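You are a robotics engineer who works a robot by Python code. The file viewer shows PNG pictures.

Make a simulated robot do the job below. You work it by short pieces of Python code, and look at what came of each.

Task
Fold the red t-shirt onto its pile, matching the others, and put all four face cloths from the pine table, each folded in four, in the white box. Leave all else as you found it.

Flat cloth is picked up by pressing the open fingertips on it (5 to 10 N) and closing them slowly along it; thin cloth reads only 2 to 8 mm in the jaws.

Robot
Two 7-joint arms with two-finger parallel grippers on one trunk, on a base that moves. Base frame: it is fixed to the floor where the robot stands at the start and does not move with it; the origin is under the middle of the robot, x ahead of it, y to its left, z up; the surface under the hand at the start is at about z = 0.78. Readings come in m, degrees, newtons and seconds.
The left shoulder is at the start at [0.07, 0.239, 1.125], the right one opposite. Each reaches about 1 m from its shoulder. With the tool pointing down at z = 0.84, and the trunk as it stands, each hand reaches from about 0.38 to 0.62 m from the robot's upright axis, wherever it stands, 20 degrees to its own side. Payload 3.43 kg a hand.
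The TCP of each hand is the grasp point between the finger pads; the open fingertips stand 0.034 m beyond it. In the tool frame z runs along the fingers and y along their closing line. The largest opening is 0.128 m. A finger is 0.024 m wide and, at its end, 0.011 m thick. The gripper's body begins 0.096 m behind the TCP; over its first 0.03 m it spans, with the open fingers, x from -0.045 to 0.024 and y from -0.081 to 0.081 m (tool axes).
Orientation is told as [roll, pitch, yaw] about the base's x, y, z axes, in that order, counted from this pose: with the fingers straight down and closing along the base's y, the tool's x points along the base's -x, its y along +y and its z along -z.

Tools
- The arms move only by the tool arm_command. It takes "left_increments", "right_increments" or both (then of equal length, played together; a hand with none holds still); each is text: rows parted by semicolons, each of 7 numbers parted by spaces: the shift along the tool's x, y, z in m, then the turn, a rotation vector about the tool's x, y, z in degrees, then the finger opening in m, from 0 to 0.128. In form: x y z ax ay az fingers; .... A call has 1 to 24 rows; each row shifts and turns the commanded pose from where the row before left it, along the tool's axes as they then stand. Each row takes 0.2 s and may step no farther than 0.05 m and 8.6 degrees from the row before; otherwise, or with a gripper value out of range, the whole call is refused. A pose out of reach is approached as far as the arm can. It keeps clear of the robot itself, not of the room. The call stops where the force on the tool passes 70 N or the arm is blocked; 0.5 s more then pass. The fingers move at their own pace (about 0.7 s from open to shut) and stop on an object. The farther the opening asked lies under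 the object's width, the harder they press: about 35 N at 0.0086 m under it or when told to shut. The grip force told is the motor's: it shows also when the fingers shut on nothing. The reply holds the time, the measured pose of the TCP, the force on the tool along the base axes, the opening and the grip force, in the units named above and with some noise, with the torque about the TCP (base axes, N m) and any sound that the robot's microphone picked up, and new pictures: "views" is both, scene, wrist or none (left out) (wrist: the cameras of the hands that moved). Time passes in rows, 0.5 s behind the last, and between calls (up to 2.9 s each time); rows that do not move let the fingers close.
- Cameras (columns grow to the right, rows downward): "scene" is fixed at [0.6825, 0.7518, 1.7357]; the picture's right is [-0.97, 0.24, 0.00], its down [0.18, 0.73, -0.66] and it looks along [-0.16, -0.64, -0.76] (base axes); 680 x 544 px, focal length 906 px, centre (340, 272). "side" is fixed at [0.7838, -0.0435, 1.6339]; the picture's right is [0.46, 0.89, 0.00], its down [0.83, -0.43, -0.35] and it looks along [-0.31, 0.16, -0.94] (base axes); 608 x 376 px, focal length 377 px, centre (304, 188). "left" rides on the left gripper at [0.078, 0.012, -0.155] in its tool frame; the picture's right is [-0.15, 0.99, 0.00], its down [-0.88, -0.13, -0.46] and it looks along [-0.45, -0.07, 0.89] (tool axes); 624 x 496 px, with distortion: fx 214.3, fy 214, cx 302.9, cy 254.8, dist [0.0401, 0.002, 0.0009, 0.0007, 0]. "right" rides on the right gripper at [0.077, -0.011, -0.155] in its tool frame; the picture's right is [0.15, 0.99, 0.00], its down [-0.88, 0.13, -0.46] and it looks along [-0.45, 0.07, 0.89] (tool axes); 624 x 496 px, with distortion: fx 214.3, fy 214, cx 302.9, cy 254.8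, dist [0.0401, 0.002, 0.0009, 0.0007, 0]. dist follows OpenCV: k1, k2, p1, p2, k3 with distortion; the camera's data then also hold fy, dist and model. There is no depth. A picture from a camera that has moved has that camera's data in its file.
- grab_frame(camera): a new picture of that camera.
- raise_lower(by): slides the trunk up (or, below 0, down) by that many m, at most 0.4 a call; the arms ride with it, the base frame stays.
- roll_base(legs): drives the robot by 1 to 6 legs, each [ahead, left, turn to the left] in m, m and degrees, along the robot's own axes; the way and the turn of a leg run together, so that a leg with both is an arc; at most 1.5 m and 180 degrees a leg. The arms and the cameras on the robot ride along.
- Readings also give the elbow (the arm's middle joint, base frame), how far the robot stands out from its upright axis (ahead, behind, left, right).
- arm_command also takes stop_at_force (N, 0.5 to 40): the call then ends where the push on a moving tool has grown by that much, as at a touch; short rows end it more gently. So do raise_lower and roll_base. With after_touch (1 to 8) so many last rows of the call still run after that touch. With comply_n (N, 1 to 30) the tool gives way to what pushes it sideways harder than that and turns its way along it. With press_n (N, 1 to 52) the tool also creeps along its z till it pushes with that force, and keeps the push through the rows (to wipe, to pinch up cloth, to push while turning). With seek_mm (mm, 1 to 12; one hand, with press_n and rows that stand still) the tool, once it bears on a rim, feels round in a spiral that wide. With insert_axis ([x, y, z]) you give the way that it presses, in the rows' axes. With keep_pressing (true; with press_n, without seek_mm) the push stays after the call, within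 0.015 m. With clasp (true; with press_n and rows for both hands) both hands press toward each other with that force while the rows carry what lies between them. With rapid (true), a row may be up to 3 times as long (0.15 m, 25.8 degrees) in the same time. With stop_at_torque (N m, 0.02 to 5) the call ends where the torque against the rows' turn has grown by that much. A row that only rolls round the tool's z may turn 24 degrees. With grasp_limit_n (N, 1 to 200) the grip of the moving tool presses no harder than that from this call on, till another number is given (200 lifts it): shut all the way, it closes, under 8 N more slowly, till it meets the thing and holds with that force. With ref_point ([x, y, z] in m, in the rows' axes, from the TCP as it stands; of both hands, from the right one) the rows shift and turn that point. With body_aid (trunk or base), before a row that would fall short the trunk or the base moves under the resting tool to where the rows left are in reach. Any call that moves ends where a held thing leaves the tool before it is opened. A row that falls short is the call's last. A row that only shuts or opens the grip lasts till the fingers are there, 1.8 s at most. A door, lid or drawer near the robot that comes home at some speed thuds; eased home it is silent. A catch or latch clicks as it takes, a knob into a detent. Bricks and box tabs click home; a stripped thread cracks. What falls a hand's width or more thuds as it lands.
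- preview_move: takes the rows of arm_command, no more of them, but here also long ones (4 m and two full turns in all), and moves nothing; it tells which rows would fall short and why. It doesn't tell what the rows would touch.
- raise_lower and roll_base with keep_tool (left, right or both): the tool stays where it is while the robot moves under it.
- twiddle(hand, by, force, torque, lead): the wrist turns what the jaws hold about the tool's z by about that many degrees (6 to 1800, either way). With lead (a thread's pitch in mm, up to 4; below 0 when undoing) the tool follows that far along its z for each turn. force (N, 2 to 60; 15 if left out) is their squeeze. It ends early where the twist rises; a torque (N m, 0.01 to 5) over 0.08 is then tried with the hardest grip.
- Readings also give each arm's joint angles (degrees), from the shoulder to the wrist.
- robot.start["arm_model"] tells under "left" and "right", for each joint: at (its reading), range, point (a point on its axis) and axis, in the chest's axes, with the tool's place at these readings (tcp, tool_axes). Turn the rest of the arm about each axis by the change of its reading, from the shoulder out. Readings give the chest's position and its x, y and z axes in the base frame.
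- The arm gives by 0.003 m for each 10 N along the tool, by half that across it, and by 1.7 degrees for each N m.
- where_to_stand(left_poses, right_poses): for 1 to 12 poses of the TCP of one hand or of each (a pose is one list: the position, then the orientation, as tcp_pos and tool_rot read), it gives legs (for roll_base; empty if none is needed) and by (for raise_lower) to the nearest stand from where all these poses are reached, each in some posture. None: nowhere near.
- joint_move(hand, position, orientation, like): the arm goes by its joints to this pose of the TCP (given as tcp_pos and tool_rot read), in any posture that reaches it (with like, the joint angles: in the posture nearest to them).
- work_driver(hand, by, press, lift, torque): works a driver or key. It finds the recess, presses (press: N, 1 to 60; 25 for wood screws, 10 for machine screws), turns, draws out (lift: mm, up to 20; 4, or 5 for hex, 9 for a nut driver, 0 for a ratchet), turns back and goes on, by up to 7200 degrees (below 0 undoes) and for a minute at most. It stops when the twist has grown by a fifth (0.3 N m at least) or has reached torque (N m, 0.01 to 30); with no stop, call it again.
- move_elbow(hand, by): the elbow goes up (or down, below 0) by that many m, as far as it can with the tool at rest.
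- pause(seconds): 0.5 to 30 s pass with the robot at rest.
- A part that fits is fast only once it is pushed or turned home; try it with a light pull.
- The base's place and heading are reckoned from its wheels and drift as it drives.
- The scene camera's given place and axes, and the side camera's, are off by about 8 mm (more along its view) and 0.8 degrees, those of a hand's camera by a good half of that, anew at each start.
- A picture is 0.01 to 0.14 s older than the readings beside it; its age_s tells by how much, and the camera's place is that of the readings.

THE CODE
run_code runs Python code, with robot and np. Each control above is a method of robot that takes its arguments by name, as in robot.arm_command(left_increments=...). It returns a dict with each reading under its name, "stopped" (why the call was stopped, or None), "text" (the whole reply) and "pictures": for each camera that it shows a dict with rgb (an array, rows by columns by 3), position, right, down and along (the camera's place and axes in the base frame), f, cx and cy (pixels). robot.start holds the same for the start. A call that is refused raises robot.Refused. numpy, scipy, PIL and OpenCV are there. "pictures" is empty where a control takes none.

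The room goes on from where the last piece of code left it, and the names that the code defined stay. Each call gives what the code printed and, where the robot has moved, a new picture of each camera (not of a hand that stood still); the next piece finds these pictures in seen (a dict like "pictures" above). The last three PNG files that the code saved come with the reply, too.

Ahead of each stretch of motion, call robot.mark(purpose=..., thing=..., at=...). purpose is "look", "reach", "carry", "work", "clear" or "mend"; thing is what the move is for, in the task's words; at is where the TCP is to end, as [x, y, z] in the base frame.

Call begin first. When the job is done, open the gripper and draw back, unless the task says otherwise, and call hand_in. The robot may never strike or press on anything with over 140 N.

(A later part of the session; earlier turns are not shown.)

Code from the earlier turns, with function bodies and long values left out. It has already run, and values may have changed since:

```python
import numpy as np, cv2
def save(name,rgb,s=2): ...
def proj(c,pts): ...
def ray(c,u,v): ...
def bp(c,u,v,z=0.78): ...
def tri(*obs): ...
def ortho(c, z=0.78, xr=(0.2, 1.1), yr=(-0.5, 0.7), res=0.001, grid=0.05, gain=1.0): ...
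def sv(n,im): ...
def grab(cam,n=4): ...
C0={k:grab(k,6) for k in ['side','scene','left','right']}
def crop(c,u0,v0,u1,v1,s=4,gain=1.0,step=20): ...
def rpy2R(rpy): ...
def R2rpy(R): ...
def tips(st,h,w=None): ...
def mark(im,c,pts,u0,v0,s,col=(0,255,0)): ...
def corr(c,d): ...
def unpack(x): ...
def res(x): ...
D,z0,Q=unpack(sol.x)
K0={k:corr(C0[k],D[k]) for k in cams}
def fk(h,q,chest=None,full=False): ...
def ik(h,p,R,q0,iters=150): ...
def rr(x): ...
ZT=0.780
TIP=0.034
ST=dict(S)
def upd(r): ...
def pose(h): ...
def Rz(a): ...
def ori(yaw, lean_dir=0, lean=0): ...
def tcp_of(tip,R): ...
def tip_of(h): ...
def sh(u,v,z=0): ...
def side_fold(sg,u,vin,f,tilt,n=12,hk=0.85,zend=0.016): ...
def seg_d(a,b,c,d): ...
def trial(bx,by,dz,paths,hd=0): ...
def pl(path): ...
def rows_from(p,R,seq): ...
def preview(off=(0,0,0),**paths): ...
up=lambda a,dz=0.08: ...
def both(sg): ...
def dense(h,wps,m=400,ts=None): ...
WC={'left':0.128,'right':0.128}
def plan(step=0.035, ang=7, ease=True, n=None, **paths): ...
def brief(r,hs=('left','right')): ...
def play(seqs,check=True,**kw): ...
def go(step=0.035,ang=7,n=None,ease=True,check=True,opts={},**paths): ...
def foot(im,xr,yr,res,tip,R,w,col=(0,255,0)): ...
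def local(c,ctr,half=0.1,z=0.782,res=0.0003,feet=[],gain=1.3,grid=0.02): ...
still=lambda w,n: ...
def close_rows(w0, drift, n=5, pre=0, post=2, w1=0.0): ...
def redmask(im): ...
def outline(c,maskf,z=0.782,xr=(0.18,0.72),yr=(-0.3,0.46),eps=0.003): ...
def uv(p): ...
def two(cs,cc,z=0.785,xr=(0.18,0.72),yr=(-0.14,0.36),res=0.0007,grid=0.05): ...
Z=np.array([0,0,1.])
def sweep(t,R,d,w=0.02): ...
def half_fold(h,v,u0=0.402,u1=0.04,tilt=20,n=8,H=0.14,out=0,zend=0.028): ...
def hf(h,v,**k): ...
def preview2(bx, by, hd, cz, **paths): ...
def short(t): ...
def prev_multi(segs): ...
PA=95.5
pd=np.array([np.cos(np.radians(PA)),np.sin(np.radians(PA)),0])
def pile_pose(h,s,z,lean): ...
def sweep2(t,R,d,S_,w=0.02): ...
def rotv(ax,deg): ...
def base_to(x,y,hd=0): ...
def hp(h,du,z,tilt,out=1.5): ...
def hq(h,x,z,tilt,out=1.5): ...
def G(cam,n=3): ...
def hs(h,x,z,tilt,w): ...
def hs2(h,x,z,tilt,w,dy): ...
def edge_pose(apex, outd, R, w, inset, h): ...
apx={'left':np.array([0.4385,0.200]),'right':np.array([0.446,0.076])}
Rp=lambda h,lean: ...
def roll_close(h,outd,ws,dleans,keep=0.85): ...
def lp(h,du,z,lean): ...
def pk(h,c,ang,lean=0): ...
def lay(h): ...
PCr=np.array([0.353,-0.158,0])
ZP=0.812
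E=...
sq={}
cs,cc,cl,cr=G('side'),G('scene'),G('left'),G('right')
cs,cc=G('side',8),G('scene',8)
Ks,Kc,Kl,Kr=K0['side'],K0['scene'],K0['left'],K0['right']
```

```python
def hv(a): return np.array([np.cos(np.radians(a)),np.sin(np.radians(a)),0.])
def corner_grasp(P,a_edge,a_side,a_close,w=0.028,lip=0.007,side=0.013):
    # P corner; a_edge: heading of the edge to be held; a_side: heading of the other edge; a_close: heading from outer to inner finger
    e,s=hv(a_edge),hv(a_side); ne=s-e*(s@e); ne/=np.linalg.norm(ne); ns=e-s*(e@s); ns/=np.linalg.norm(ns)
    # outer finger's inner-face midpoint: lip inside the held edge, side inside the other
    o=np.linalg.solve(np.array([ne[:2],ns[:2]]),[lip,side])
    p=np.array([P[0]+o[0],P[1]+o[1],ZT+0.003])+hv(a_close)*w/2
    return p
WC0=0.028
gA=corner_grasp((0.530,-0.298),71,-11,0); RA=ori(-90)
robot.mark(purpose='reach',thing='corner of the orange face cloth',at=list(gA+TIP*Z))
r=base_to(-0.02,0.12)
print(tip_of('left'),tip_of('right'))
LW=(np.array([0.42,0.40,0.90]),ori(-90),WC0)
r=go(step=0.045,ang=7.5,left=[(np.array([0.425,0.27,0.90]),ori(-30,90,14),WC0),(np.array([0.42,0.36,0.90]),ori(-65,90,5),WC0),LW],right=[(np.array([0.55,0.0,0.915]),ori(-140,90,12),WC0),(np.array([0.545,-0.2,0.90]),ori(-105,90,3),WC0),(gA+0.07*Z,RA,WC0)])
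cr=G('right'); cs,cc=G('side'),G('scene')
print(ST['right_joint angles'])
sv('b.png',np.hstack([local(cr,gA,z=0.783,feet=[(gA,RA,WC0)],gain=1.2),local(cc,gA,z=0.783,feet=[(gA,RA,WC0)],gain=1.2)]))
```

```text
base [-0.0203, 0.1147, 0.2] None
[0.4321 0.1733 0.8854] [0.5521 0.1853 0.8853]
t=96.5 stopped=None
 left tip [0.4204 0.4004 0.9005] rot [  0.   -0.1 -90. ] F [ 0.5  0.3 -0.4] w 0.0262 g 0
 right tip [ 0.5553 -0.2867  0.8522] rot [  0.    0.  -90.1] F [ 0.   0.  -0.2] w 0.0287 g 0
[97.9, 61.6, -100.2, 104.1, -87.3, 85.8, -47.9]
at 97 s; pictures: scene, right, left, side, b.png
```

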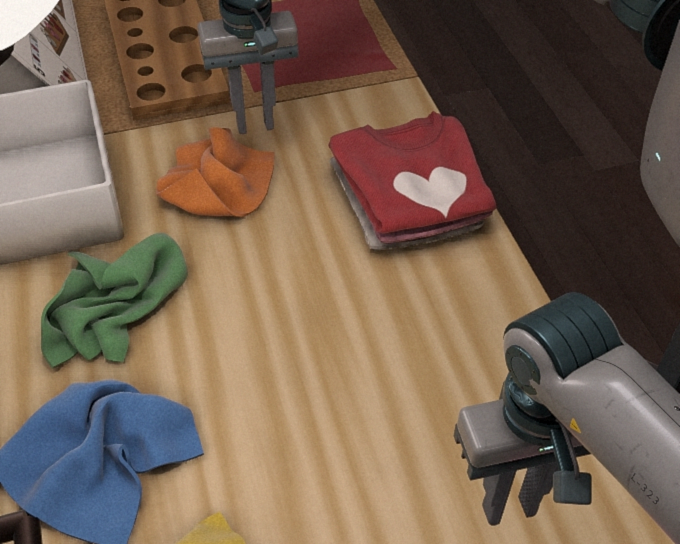

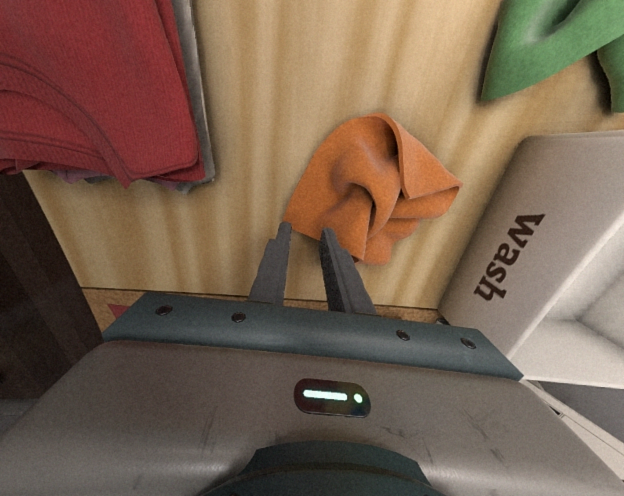

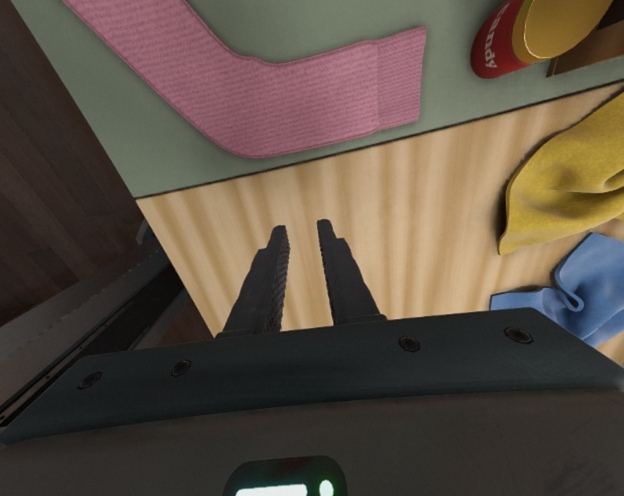

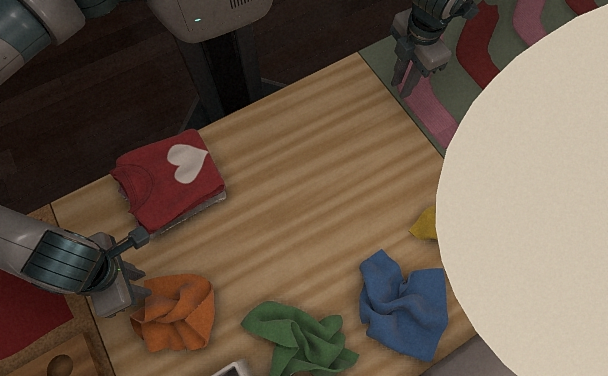

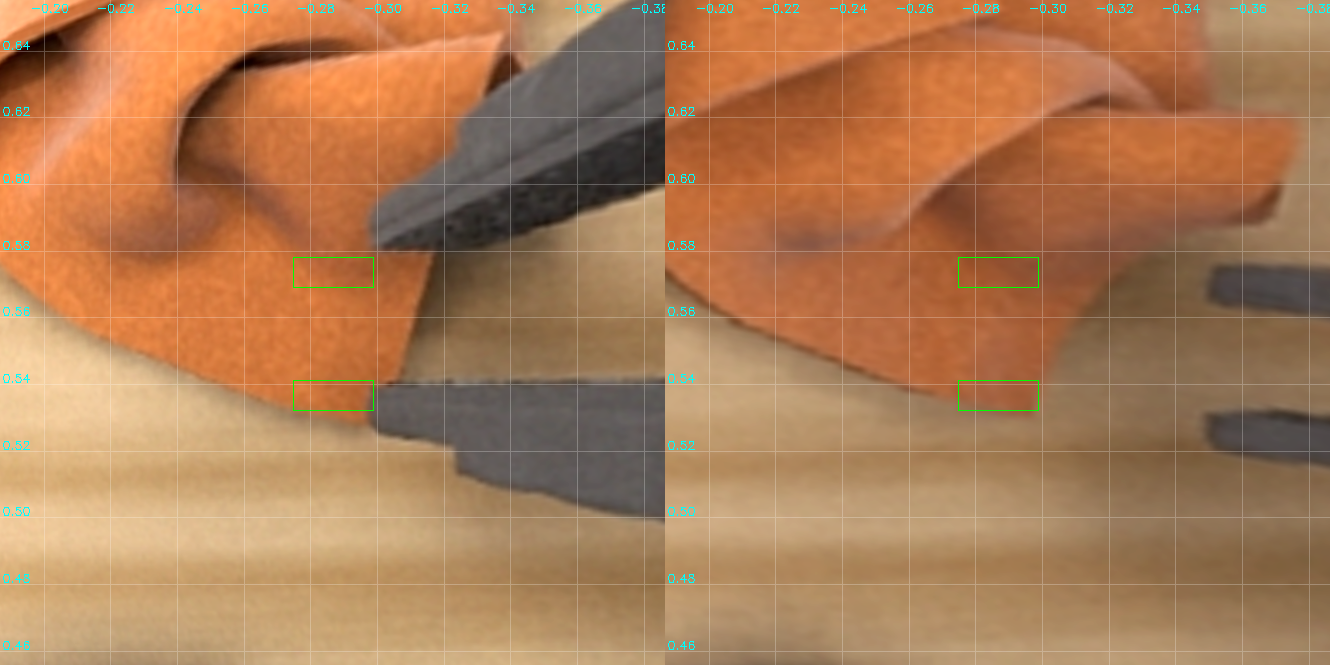

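```python
cl=G('left'); print(bp(cl,500,255,0.783)-Q['ye'],bp(cl,491,294,0.783)-Q['bl'])
OFF=np.array([-0.002,-0.005,0])
def pinch(grasps,w,drift=0.0,N=7):
    # grasps: {hand:(tip,R,inner_dir)}
    go(step=0.022,**{h:[(g[0]+0.005*Z,g[1],w)] for h,g in grasps.items()})
    kw={h+'_increments':close_rows(w,drift*np.sign(g[1][:,1]@g[2]),n=4 if w<0.03 else 5,pre=5,post=3) for h,g in grasps.items()}
    r=upd(robot.arm_command(press_n=N,**kw))
    for h in grasps: WC[h]=0.0
    brief(r,list(grasps)); return r
gA=gA+[-0.003,-0.005,0]
r=pinch({'right':(gA,RA,hv(0))},WC0,0.004)
cr=G('right'); sv('b.png',crop(cr,220,100,480,310,4,1.2))
```

```text
[-0.0023 -0.0054  0.0006] [-0.0048 -0.0018  0.0008]
t=98.3 stopped=None
 right tip [ 0.552  -0.2911  0.7885] rot [  0.    0.  -90.1] F [ 0.3 -0.2  0.5] w 0.0287 g 0
t=100.8 stopped=None
 right tip [ 0.5557 -0.291   0.7845] rot [  0.    0.  -89.9] F [-2.2  0.   7.2] w 0.0039 g 35
at 101 s; pictures: scene, right, side, b.png
```

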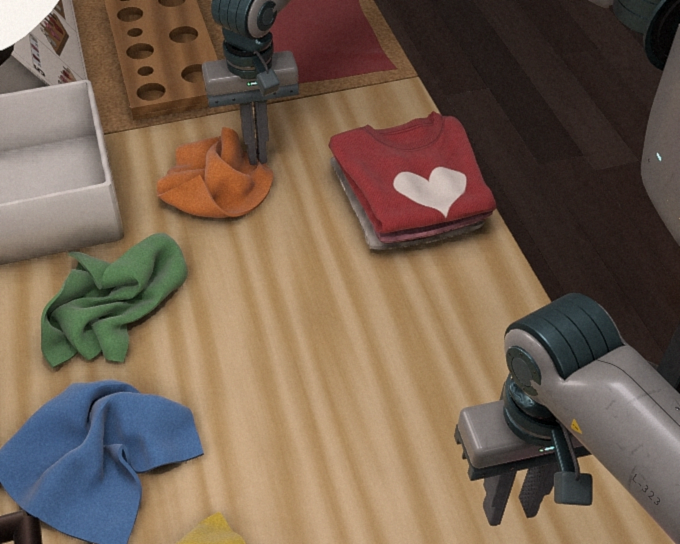

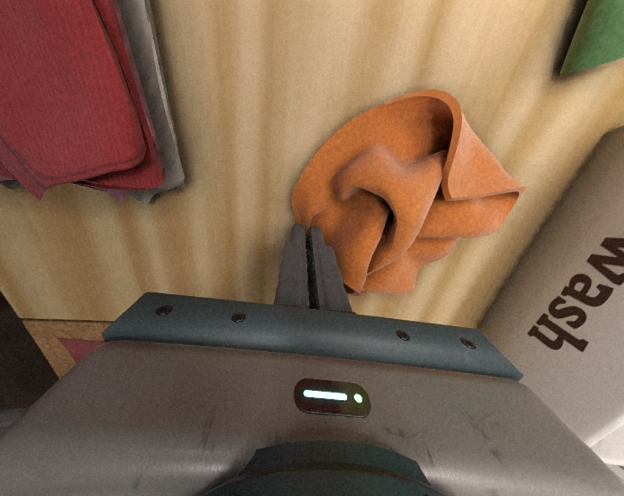

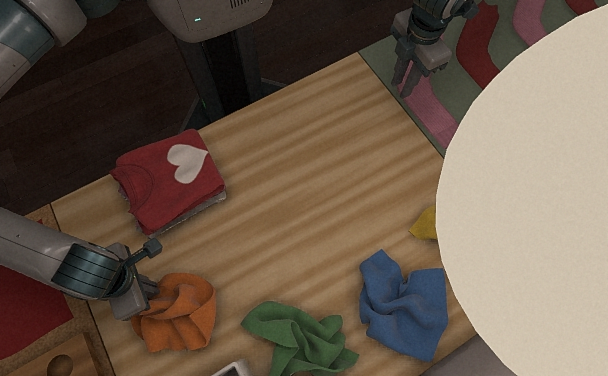

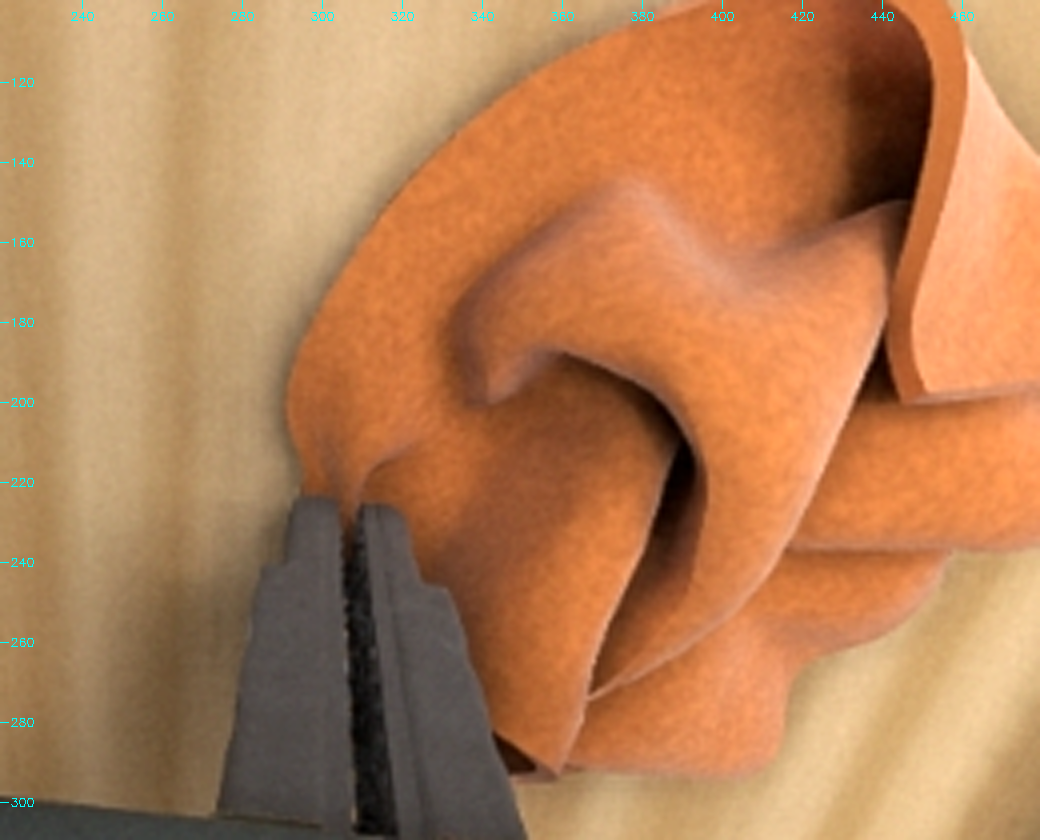

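```python
robot.mark(purpose='carry',thing='orange face cloth to the free table',at=[0.44,0.03,0.85])
W_=[(np.array([0.562,-0.288,0.88]),ori(-90,200,3),0),(np.array([0.575,-0.255,1.02]),ori(-86,200,12),0),(np.array([0.58,-0.15,1.12]),ori(-80,205,20),0),(np.array([0.59,0.05,1.135]),ori(-75,215,24),0),(np.array([0.61,0.25,1.125]),ori(-71,225,25),0)]
r=go(step=0.045,right=W_)
cs,cc,cl,cr=G('side'),G('scene'),G('left'),G('right')
sv('b.png',crop(cr,180,100,440,310,4,1.2))
```

```text
t=105.9 stopped=None
 right tip [0.6105 0.2494 1.1222] rot [ 22.8  10.8 -69. ] F [1.7 1.2 0. ] w 0.0036 g 35
at 107 s; pictures: scene, right, side, b.png
```

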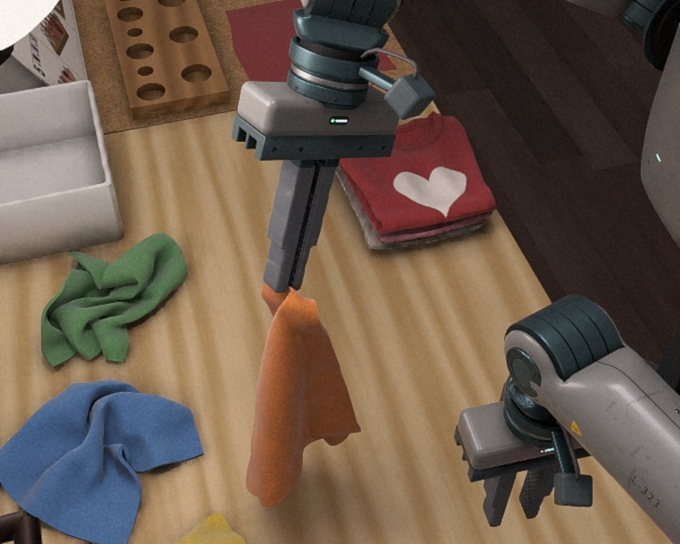

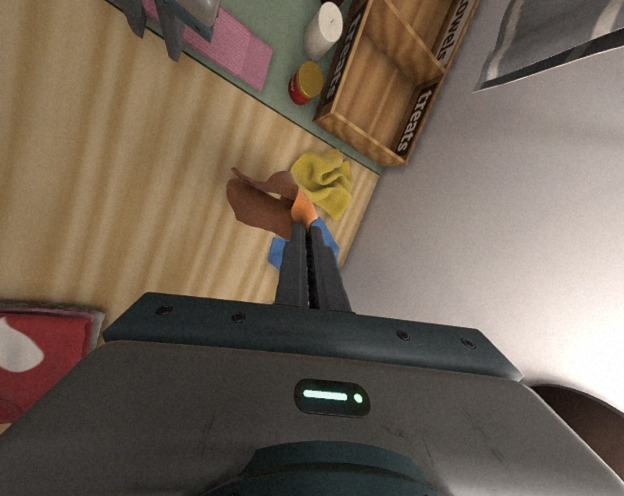

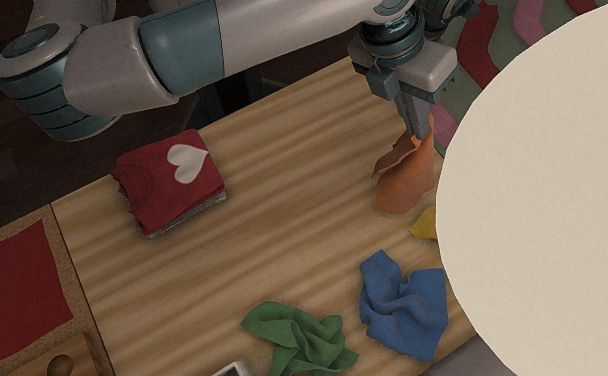

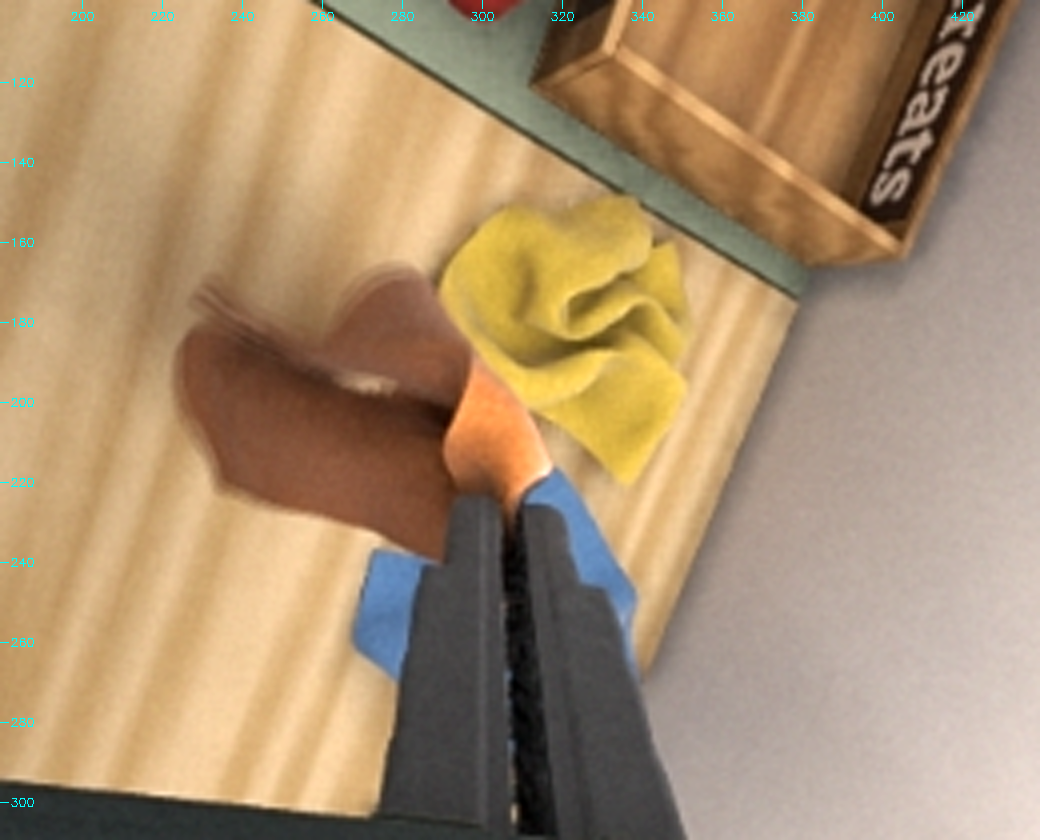

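```python
r=upd(robot.pause(seconds=1.0))
cs,cc,cl,cr=G('side',2),G('scene',2),G('left',2),G('right',2)
sv('a.png',np.hstack([crop(cc,230,270,390,520,4,1.3),crop(cs,355,110,455,235,8,1.7,10)]))
sv('b.png',crop(cr,200,140,360,260,7,1.3,10))
```

```text
at 112 s; pictures: scene, side, a.png, b.png
```

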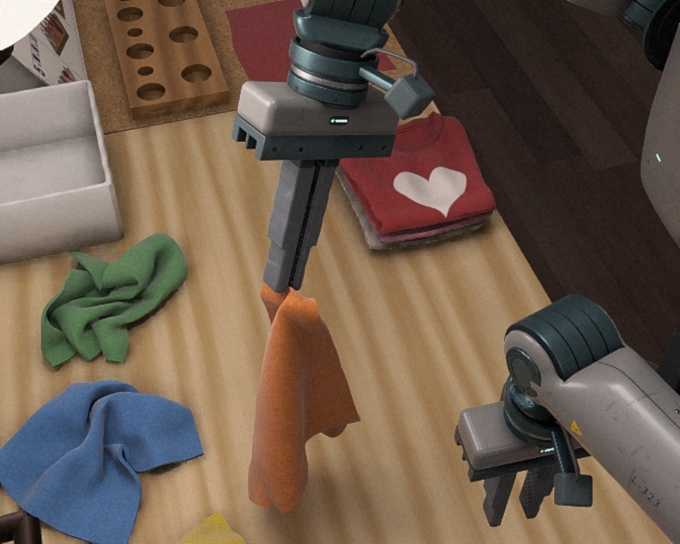

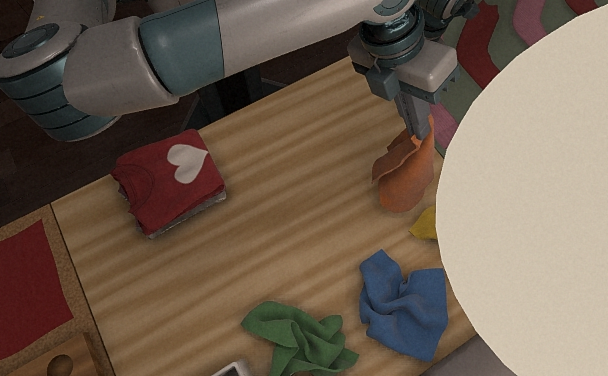

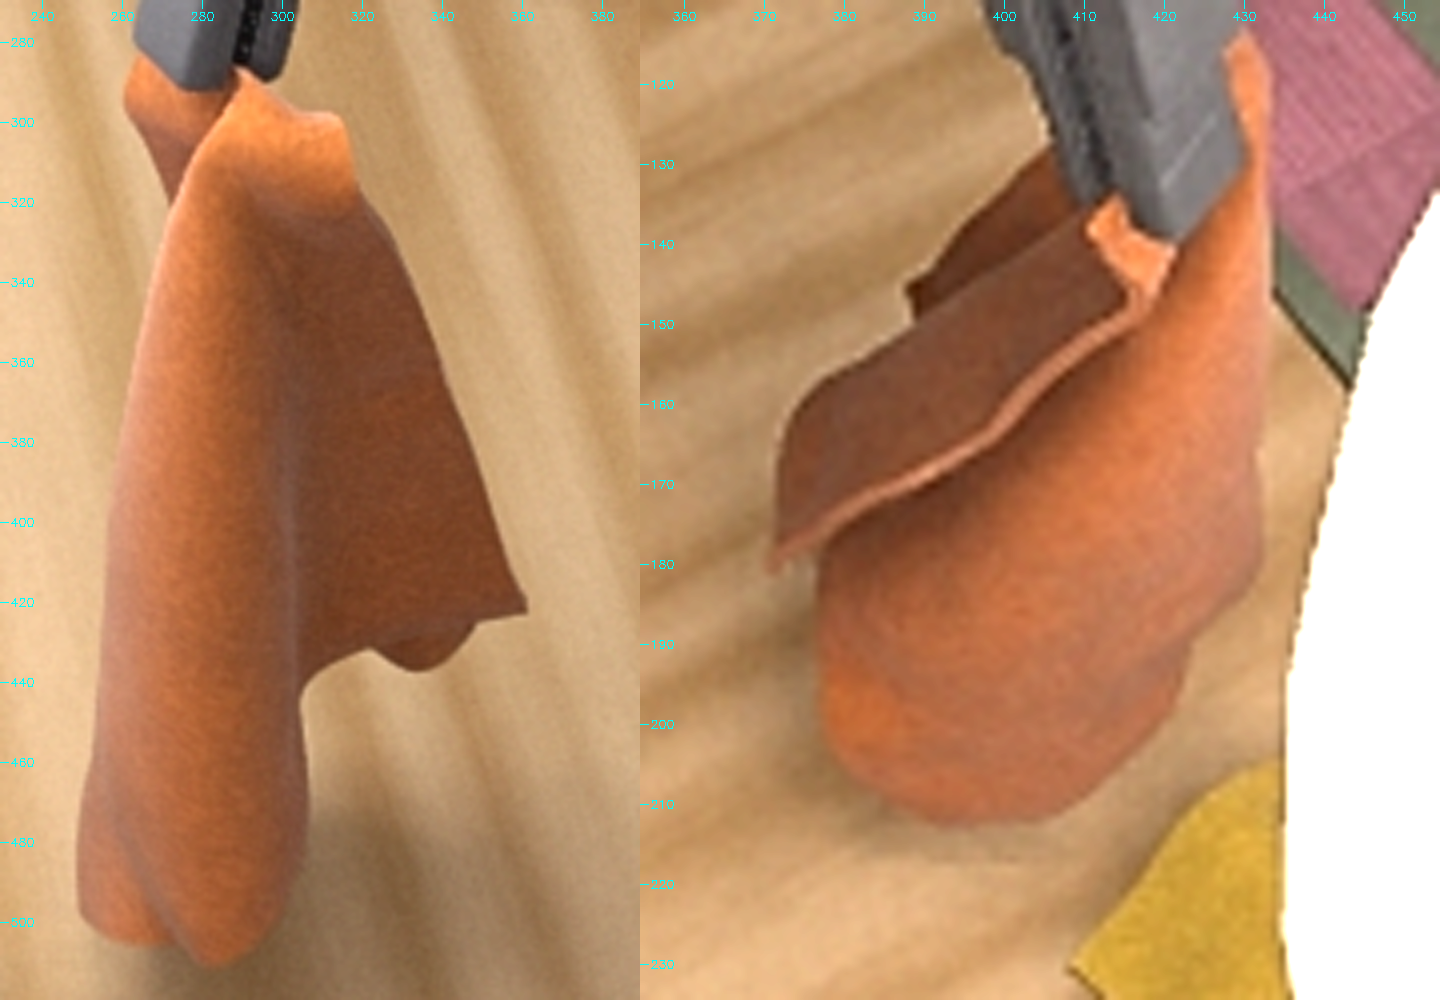

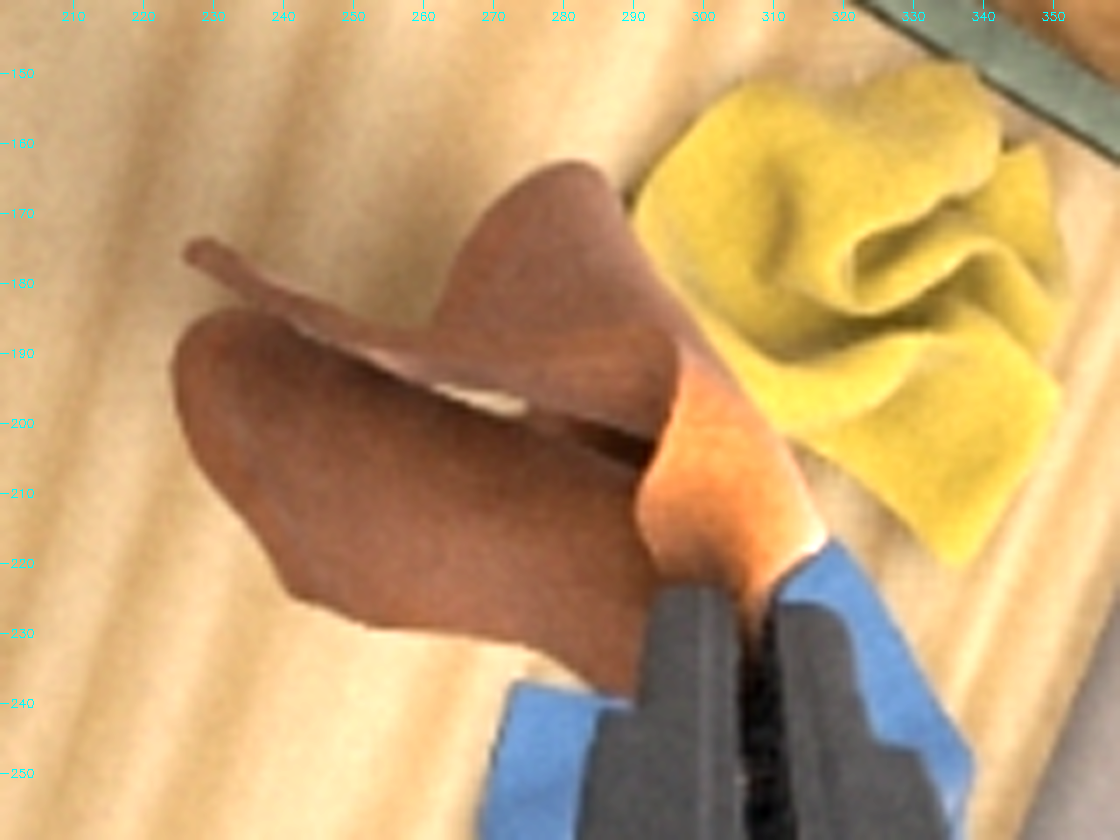

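```python
cs,cc,cl,cr=G('side',3),G('scene',3),G('left',2),G('right',3)
sv('a.png',np.hstack([crop(cc,290,340,380,465,8,1.5,10),crop(cs,355,110,455,235,8,1.7,10)]))
sv('b.png',crop(cr,200,140,360,260,7,1.3,10))
print('B',tri((cc,361,421.5),(cs,387.5,146),(cr,226,176)))
print('D',tri((cs,371,181),(cr,243,225)))
for z in (1.3,1.2,1.1,1.0): print(z,bp(Kc,30,520,z),proj(cr,bp(Kc,30,520,z)))
print('towel corner on wall x=.93/.85',[cr['position']+ray(cr,477,88)*(x-cr['position'][0])/ray(cr,477,88)[0] for x in(0.93,0.85,0.8)])
```

```text
B (array([0.5416, 0.2821, 0.9269]), [0.0013307509675917865, 0.0009580274755508391, 0.0019820350194315307])
D (array([0.5932, 0.215 , 0.9211]), [0.003292572821266162, 0.003292572821266045])
1.3 [0.7838 0.5221 1.3   ] [1452.6404 -323.5992]
1.2 [0.8079 0.4676 1.2   ] [618.0158 101.8421]
1.1 [0.832 0.413 1.1  ] [470.0744 177.7326]
1.0 [0.8561 0.3584 1.    ] [404.1093 211.7537]
towel corner on wall x=.93/.85 [array([0.93  , 0.6484, 0.9581]), array([0.85  , 0.574 , 1.0245]), array([0.8   , 0.5276, 1.066 ])]
at 115 s; pictures: a.png, b.png
```

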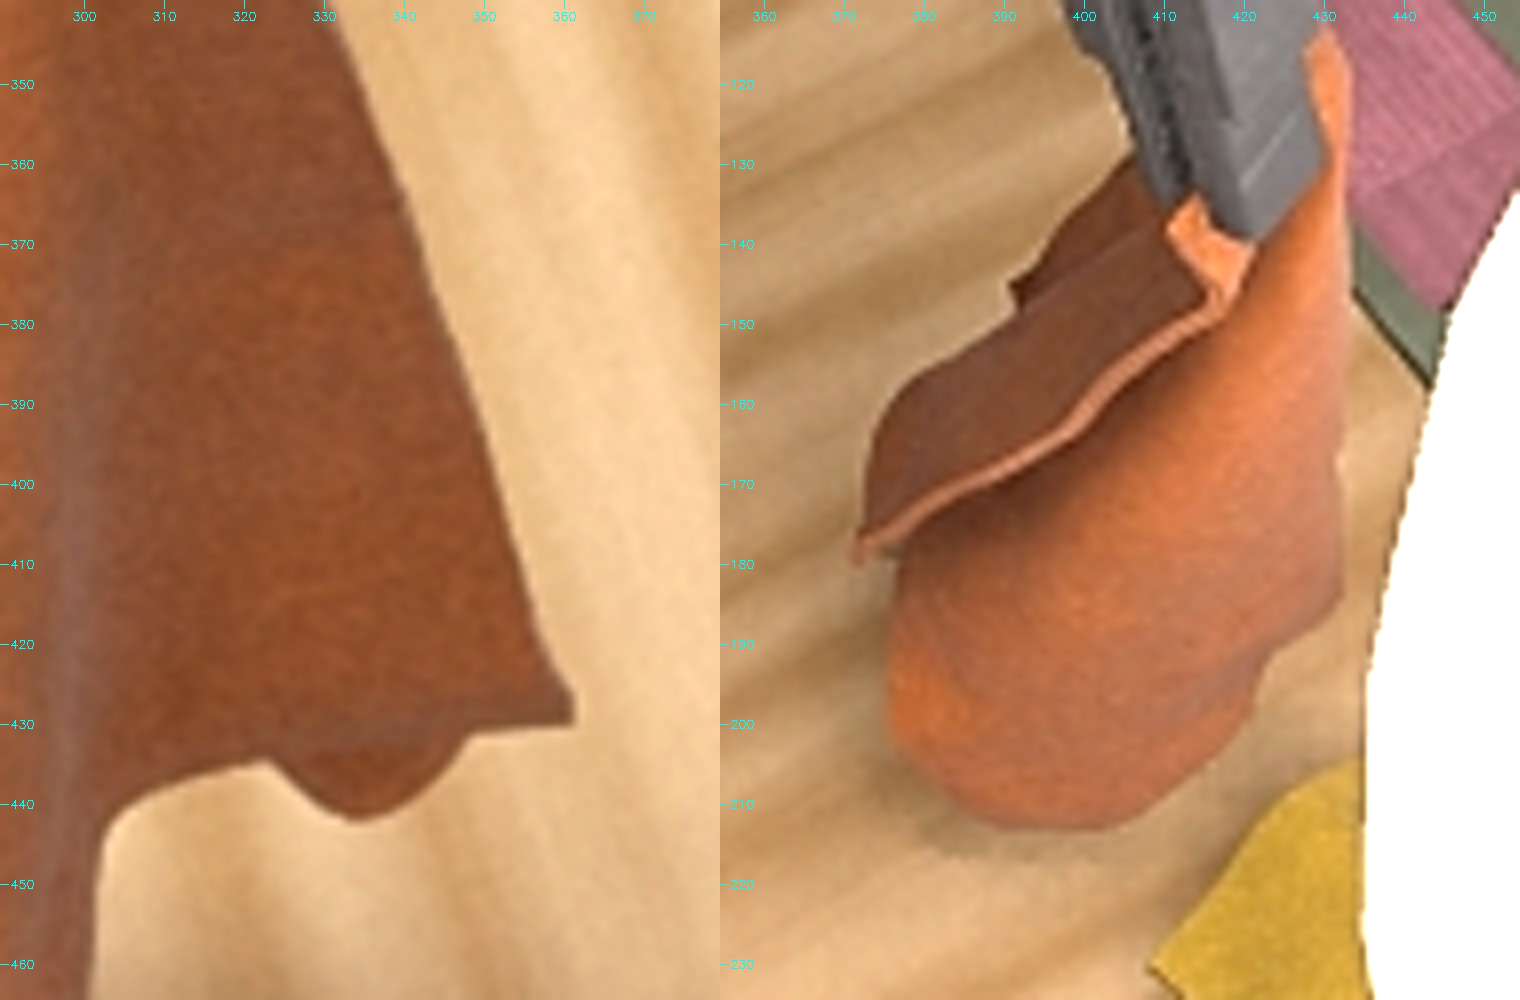

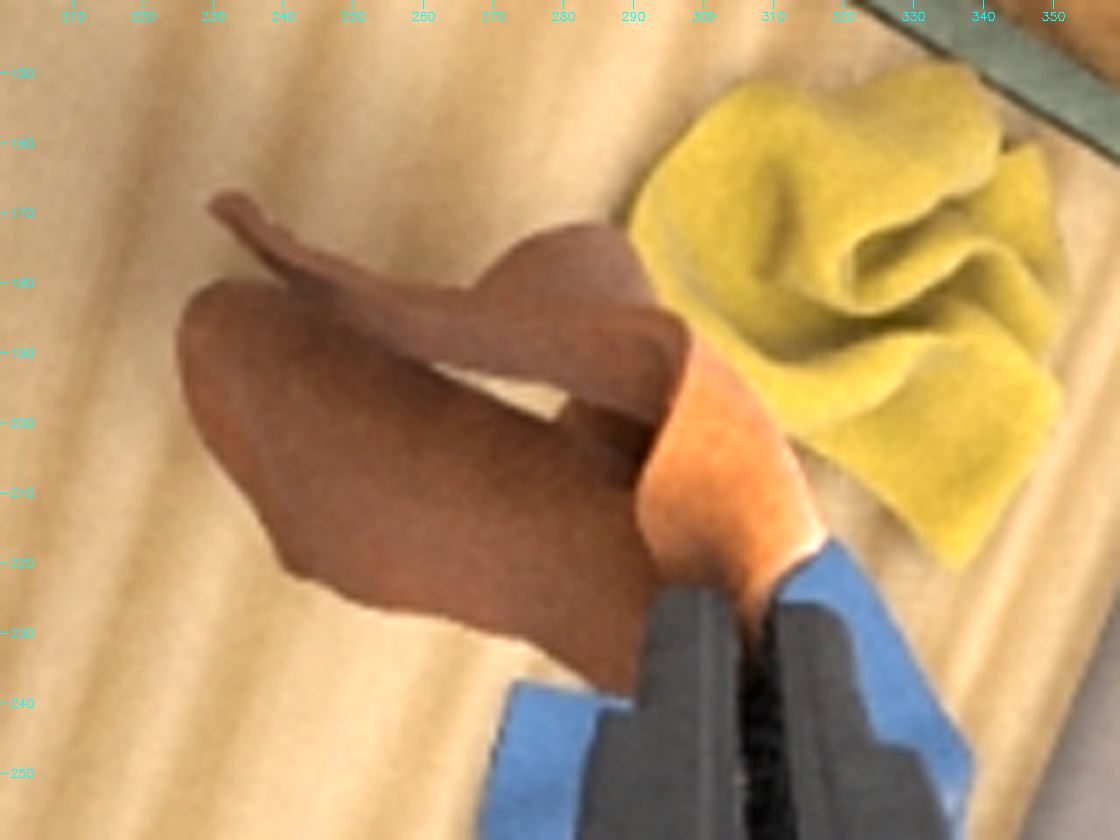

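```python
B1=tri((cc,361,429),(cs,390.5,145.3),(cr,230,169)); print(B1)
Sh=tri((cc,316,299),(cs,430,114),(cr,298,187)); print('shoulder',Sh)
print('nose',tri((cc,335,441),(cr,226,187)), cr['position'])
Bm=(B1[0]+np.array([0.5416,0.2821,0.9269]))/2
n=np.cross(ray(cr,229,172),ray(cr,256,186)); n/=np.linalg.norm(n); print('edge-on normal',n, 'AB',(Sh[0]-Bm)/np.linalg.norm(Sh[0]-Bm))
def air_pose(B,zt,yt,bite):
    zt=np.asarray(zt,float); zt/=np.linalg.norm(zt); yt=np.asarray(yt,float); yt=yt-zt*(yt@zt); yt/=np.linalg.norm(yt)
    R=np.stack([np.cross(yt,zt),yt,zt],1); return np.asarray(B)+bite,R
for lean in (35,45,55,65):
    hd=-20; zt=hv(hd)*np.sin(np.radians(lean))-Z*np.cos(np.radians(lean))
    t,R=air_pose(Bm,zt,hv(hd+90),hv(hd)*0.022+Z*0.008)
    print(lean,R2rpy(R),short(preview(left=[(np.array([0.44,0.36,0.93]),ori(-50,150,lean/2)),(t-0.06*R[:,2],R),(t,R)])))
```

```text
(array([0.5434, 0.2914, 0.9262]), [0.00057233685991838, 0.002986915394611892, 0.0033624497369876224])
shoulder (array([0.5852, 0.2812, 1.1277]), [0.0059616810510282345, 0.00678561010407831, 0.0065828685941265236])
nose (array([0.5593, 0.2653, 0.864 ]), [0.0045718610114481376, 0.004571861011448042]) [0.5109 0.2589 1.3062]
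edge-on normal [-0.0312 -0.9961 -0.0821] AB [ 0.2078 -0.0269  0.9778]
35 [  0. -35. -20.] OK
45 [  0. -45. -20.] l:row 2 (row 2: joint 4 at its end 0.103
55 [  0. -55. -20.] l:row 1, 2, 3 (row 1: joint 4 at its end 0.007
65 [  0. -65. -20.] l:row 1, 2, 3 (row 1: joint 4 at its end 0.012
at 115 s; pictures: scene, side
```

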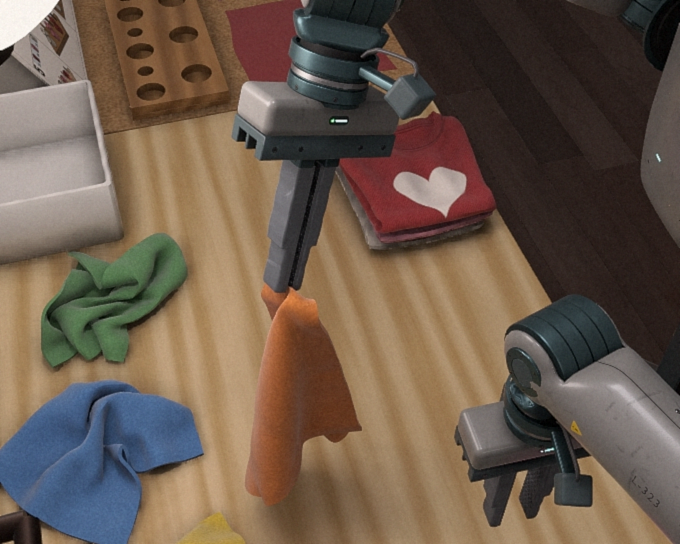

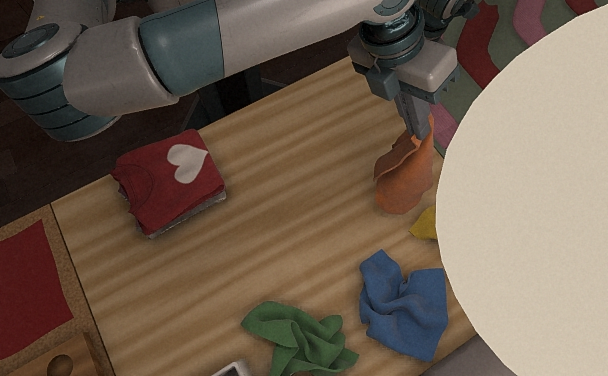

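```python
tR,RR_=tip_of('right'),pose('right')[1]
rot=-70; tR2=np.array([0.57,0.05,1.125]); RR2=Rz(rot)@ori(-71,225,15)
Bp=tR2+Rz(rot)@(Bm-tR); hd=-8+rot; print(Bp,hd)
def air_R(hd,lean): 
    zt=hv(hd)*np.sin(np.radians(lean))-Z*np.cos(np.radians(lean)); return air_pose(Bp,zt,hv(hd+90),0)[1]
RB=air_R(hd,72); pre=Bp-RB[:,2]*0.07+0.012*Z
Lw=[(np.array([0.46,0.36,0.92]),air_R(-85,25),0.036),(np.array([0.50,0.29,0.945]),air_R(hd-3,52),0.036),(pre,RB,0.036)]
Rw=[(tR+(tR2-tR)*f,Rz(rot*f)@ori(-71,225,25-10*f),0) for f in(0.4,0.75,1.0)]
robot.mark(purpose='reach',thing='second corner of the orange face cloth',at=list(tcp_of(Bp,RB)))
sq=plan(step=0.016,ang=4.2,left=Lw,right=Rw); print(len(sq['left']))
r=play(sq)
```

```text
[0.5818 0.1268 0.9293] -78
22
t=120.6 stopped=None
 left tip [0.5672 0.1908 0.9632] rot [  0.6 -71.6 -78.6] F [ 0.2 -1.2  1.2] w 0.0362 g 0
 right tip [0.5706 0.0498 1.1256] rot [  13.7    6.2 -140.1] F [ 0.2 -0.9 -0.1] w 0.0035 g 34
at 121 s; pictures: scene, right, left, side
```

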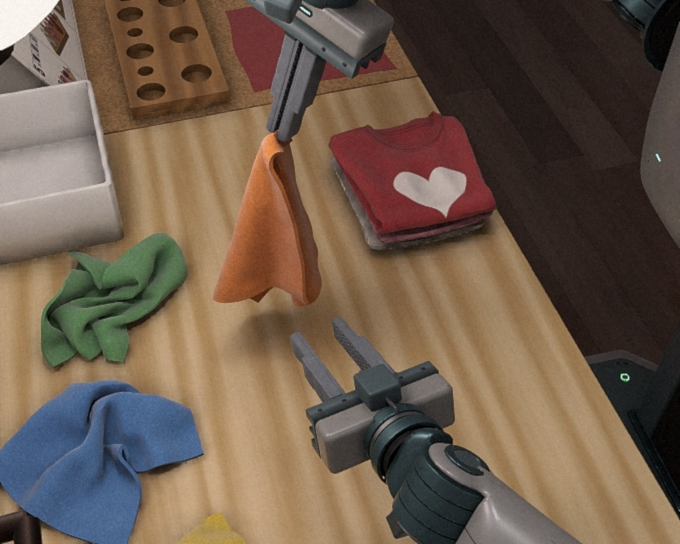

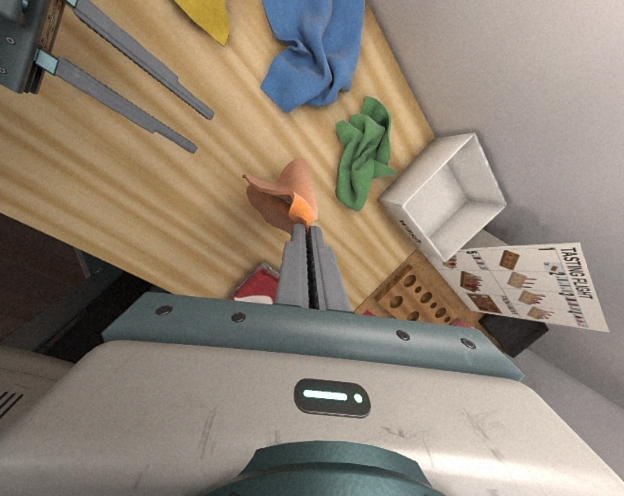

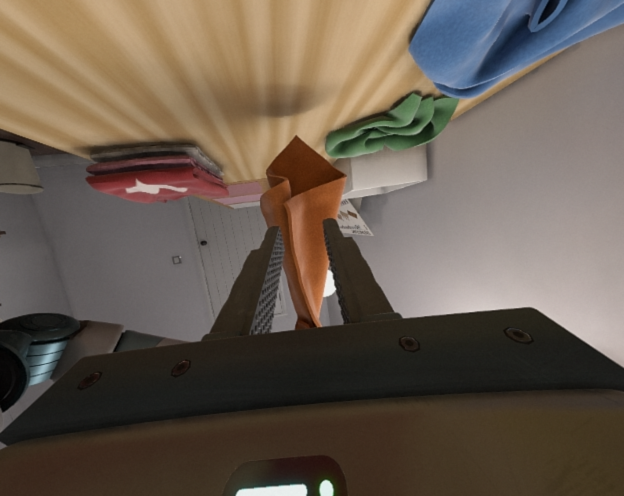

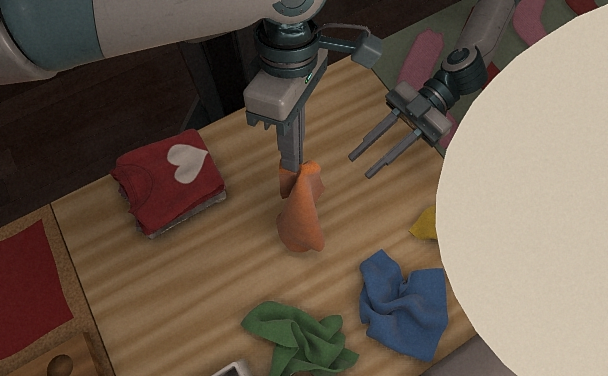

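```python
cs,cc,cl,cr=G('side',2),G('scene',2),G('left',2),G('right',2)
sv('a.png',np.hstack([crop(cc,205,200,335,330,5,1.3,10),crop(cs,265,155,346,236,8,1.7,10)[:650] if False else cv2.copyMakeBorder(crop(cs,265,155,346,236,8,1.7,10),0,2,0,0,0)]))
sv('b.png',np.hstack([crop(cr,230,140,330,240,7,1.3,10),crop(cl,250,130,350,230,7,1.6,10)]))
```

```text
at 121 s; pictures: a.png, b.png
```

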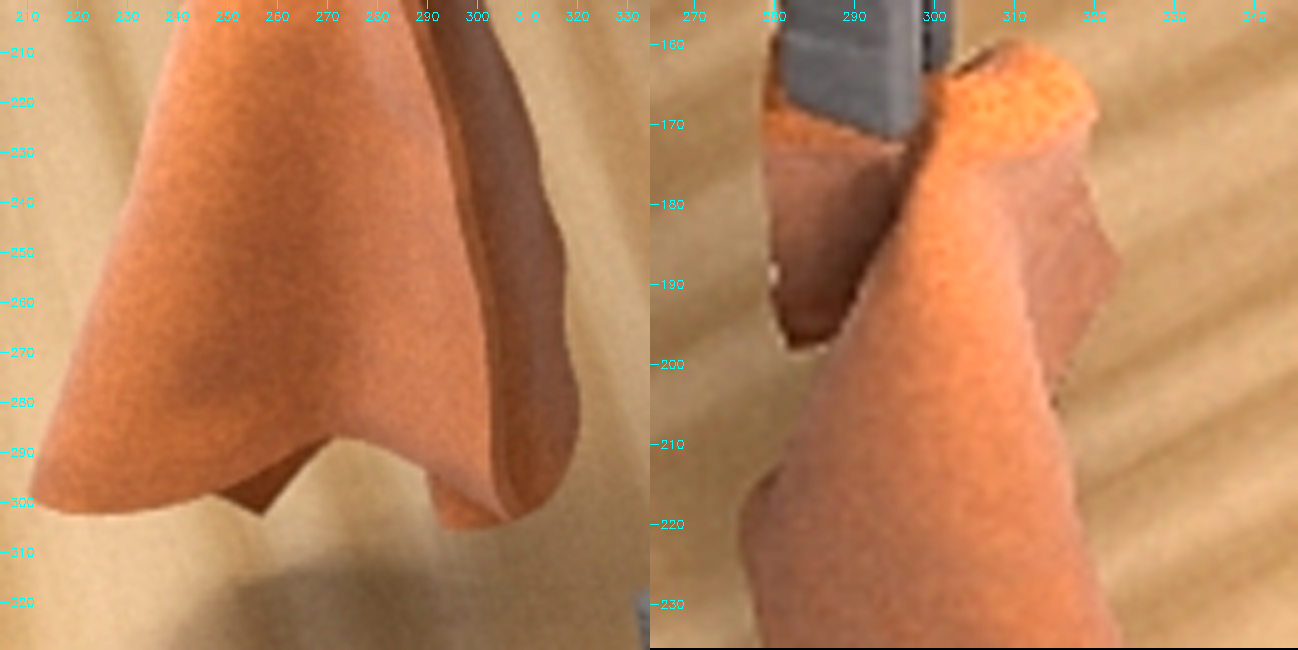

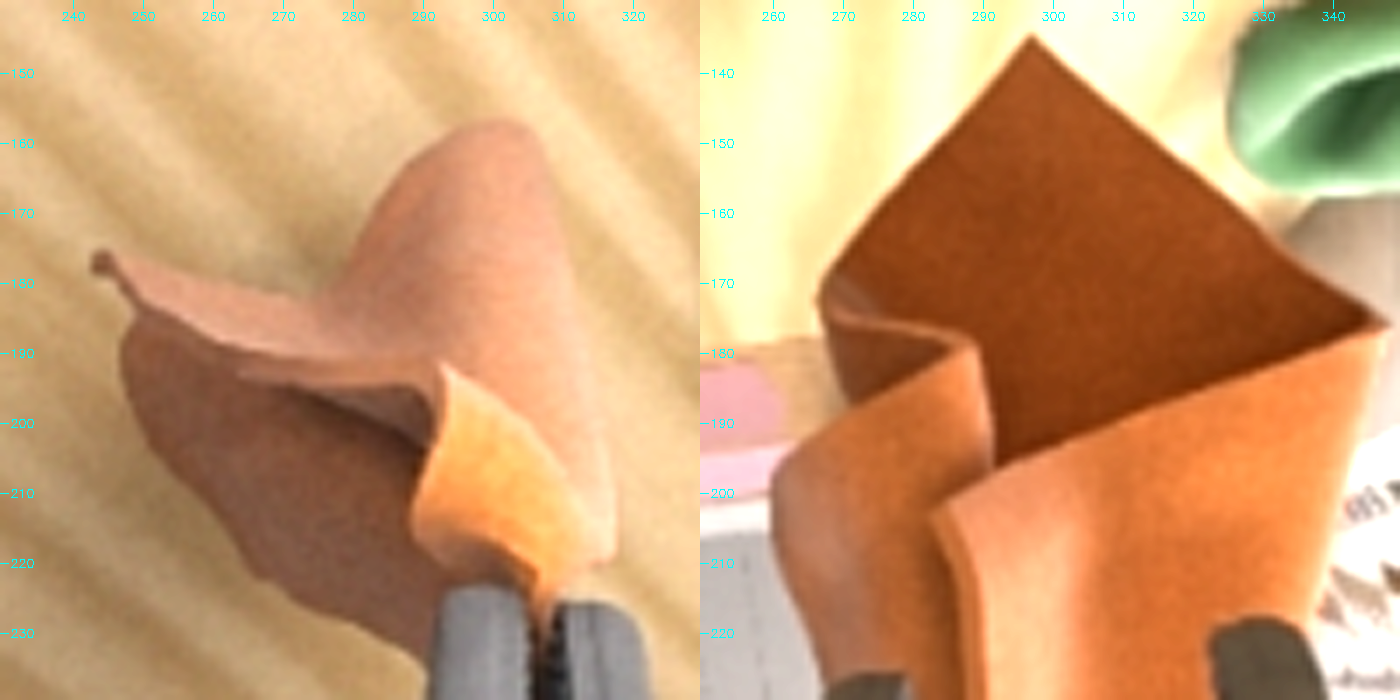

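```python
B2=tri((cc,306,303),(cs,323.5,187),(cr,243.5,177),(cl,283,203)); print(B2)
B2h=tri((cr,243.5,177),(cl,283,203)); print(B2h)
E1=tri((cr,278,183),(cl,304,193),(cc,273,287)); print('lower edge pt',E1)
E2=tri((cr,293,193),(cc,278,150)); print('top',E2)
print('other fold',tri((cr,247,193),(cl,260,203),(cc,319,280)))
print(bp(cr,255,184,0.93),bp(cr,268,188,0.93))
```

```text
(array([0.5615, 0.1183, 0.9276]), [0.001049984665295052, 0.0014044749651931842, 0.0019091101153474598, 0.0015826063859560372])
(array([0.5616, 0.1174, 0.9274]), [0.0016318097319185537, 0.0016318097319185875])
lower edge pt (array([0.5955, 0.0711, 0.9125]), [0.003580965801552845, 0.0009342850045937216, 0.003810862301307115])
top (array([0.5839, 0.0935, 1.1411]), [0.004925684783383667, 0.004925684783383604])
other fold (array([0.5405, 0.0928, 0.924 ]), [0.00816153458303236, 0.007686225017971409, 0.005285091632336437])
[0.5685 0.0977 0.93  ] [0.5793 0.0782 0.93  ]
at 121 s; pictures: none, as the robot has not moved
```

```python
Bp=B2[0]; RB=air_R(-73,74); tB=Bp+RB[:,2]*0.023-RB[:,0]*0.013+RB[:,1]*0.002; print(tB,RB[:,0])
sq=plan(step=0.018,left=[(tB-RB[:,2]*0.04,RB,0.028),(tB,RB,0.028)])
sq['left']+=[sq['left'][-1]]+[(sq['left'][-1][0],RB,w) for w in(0.014,0,0,0)]
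r=play(sq)
cs,cc,cl,cr=G('side',2),G('scene',2),G('left',2),G('right',2)
sv('b.png',np.hstack([crop(cr,200,130,330,240,6,1.3,10),crop(cl,250,150,360,260,6,1.6,10)]))
```

```text
[0.5709 0.0943 0.9338] [-0.0806  0.2636 -0.9613]
t=124.6 stopped=None
 left tip [0.5718 0.0943 0.9338] rot [ -1.1 -74.1 -71.9] F [ 0.  -1.4  0.7] w 0.0029 g 35
at 125 s; pictures: scene, left, side, b.png
```

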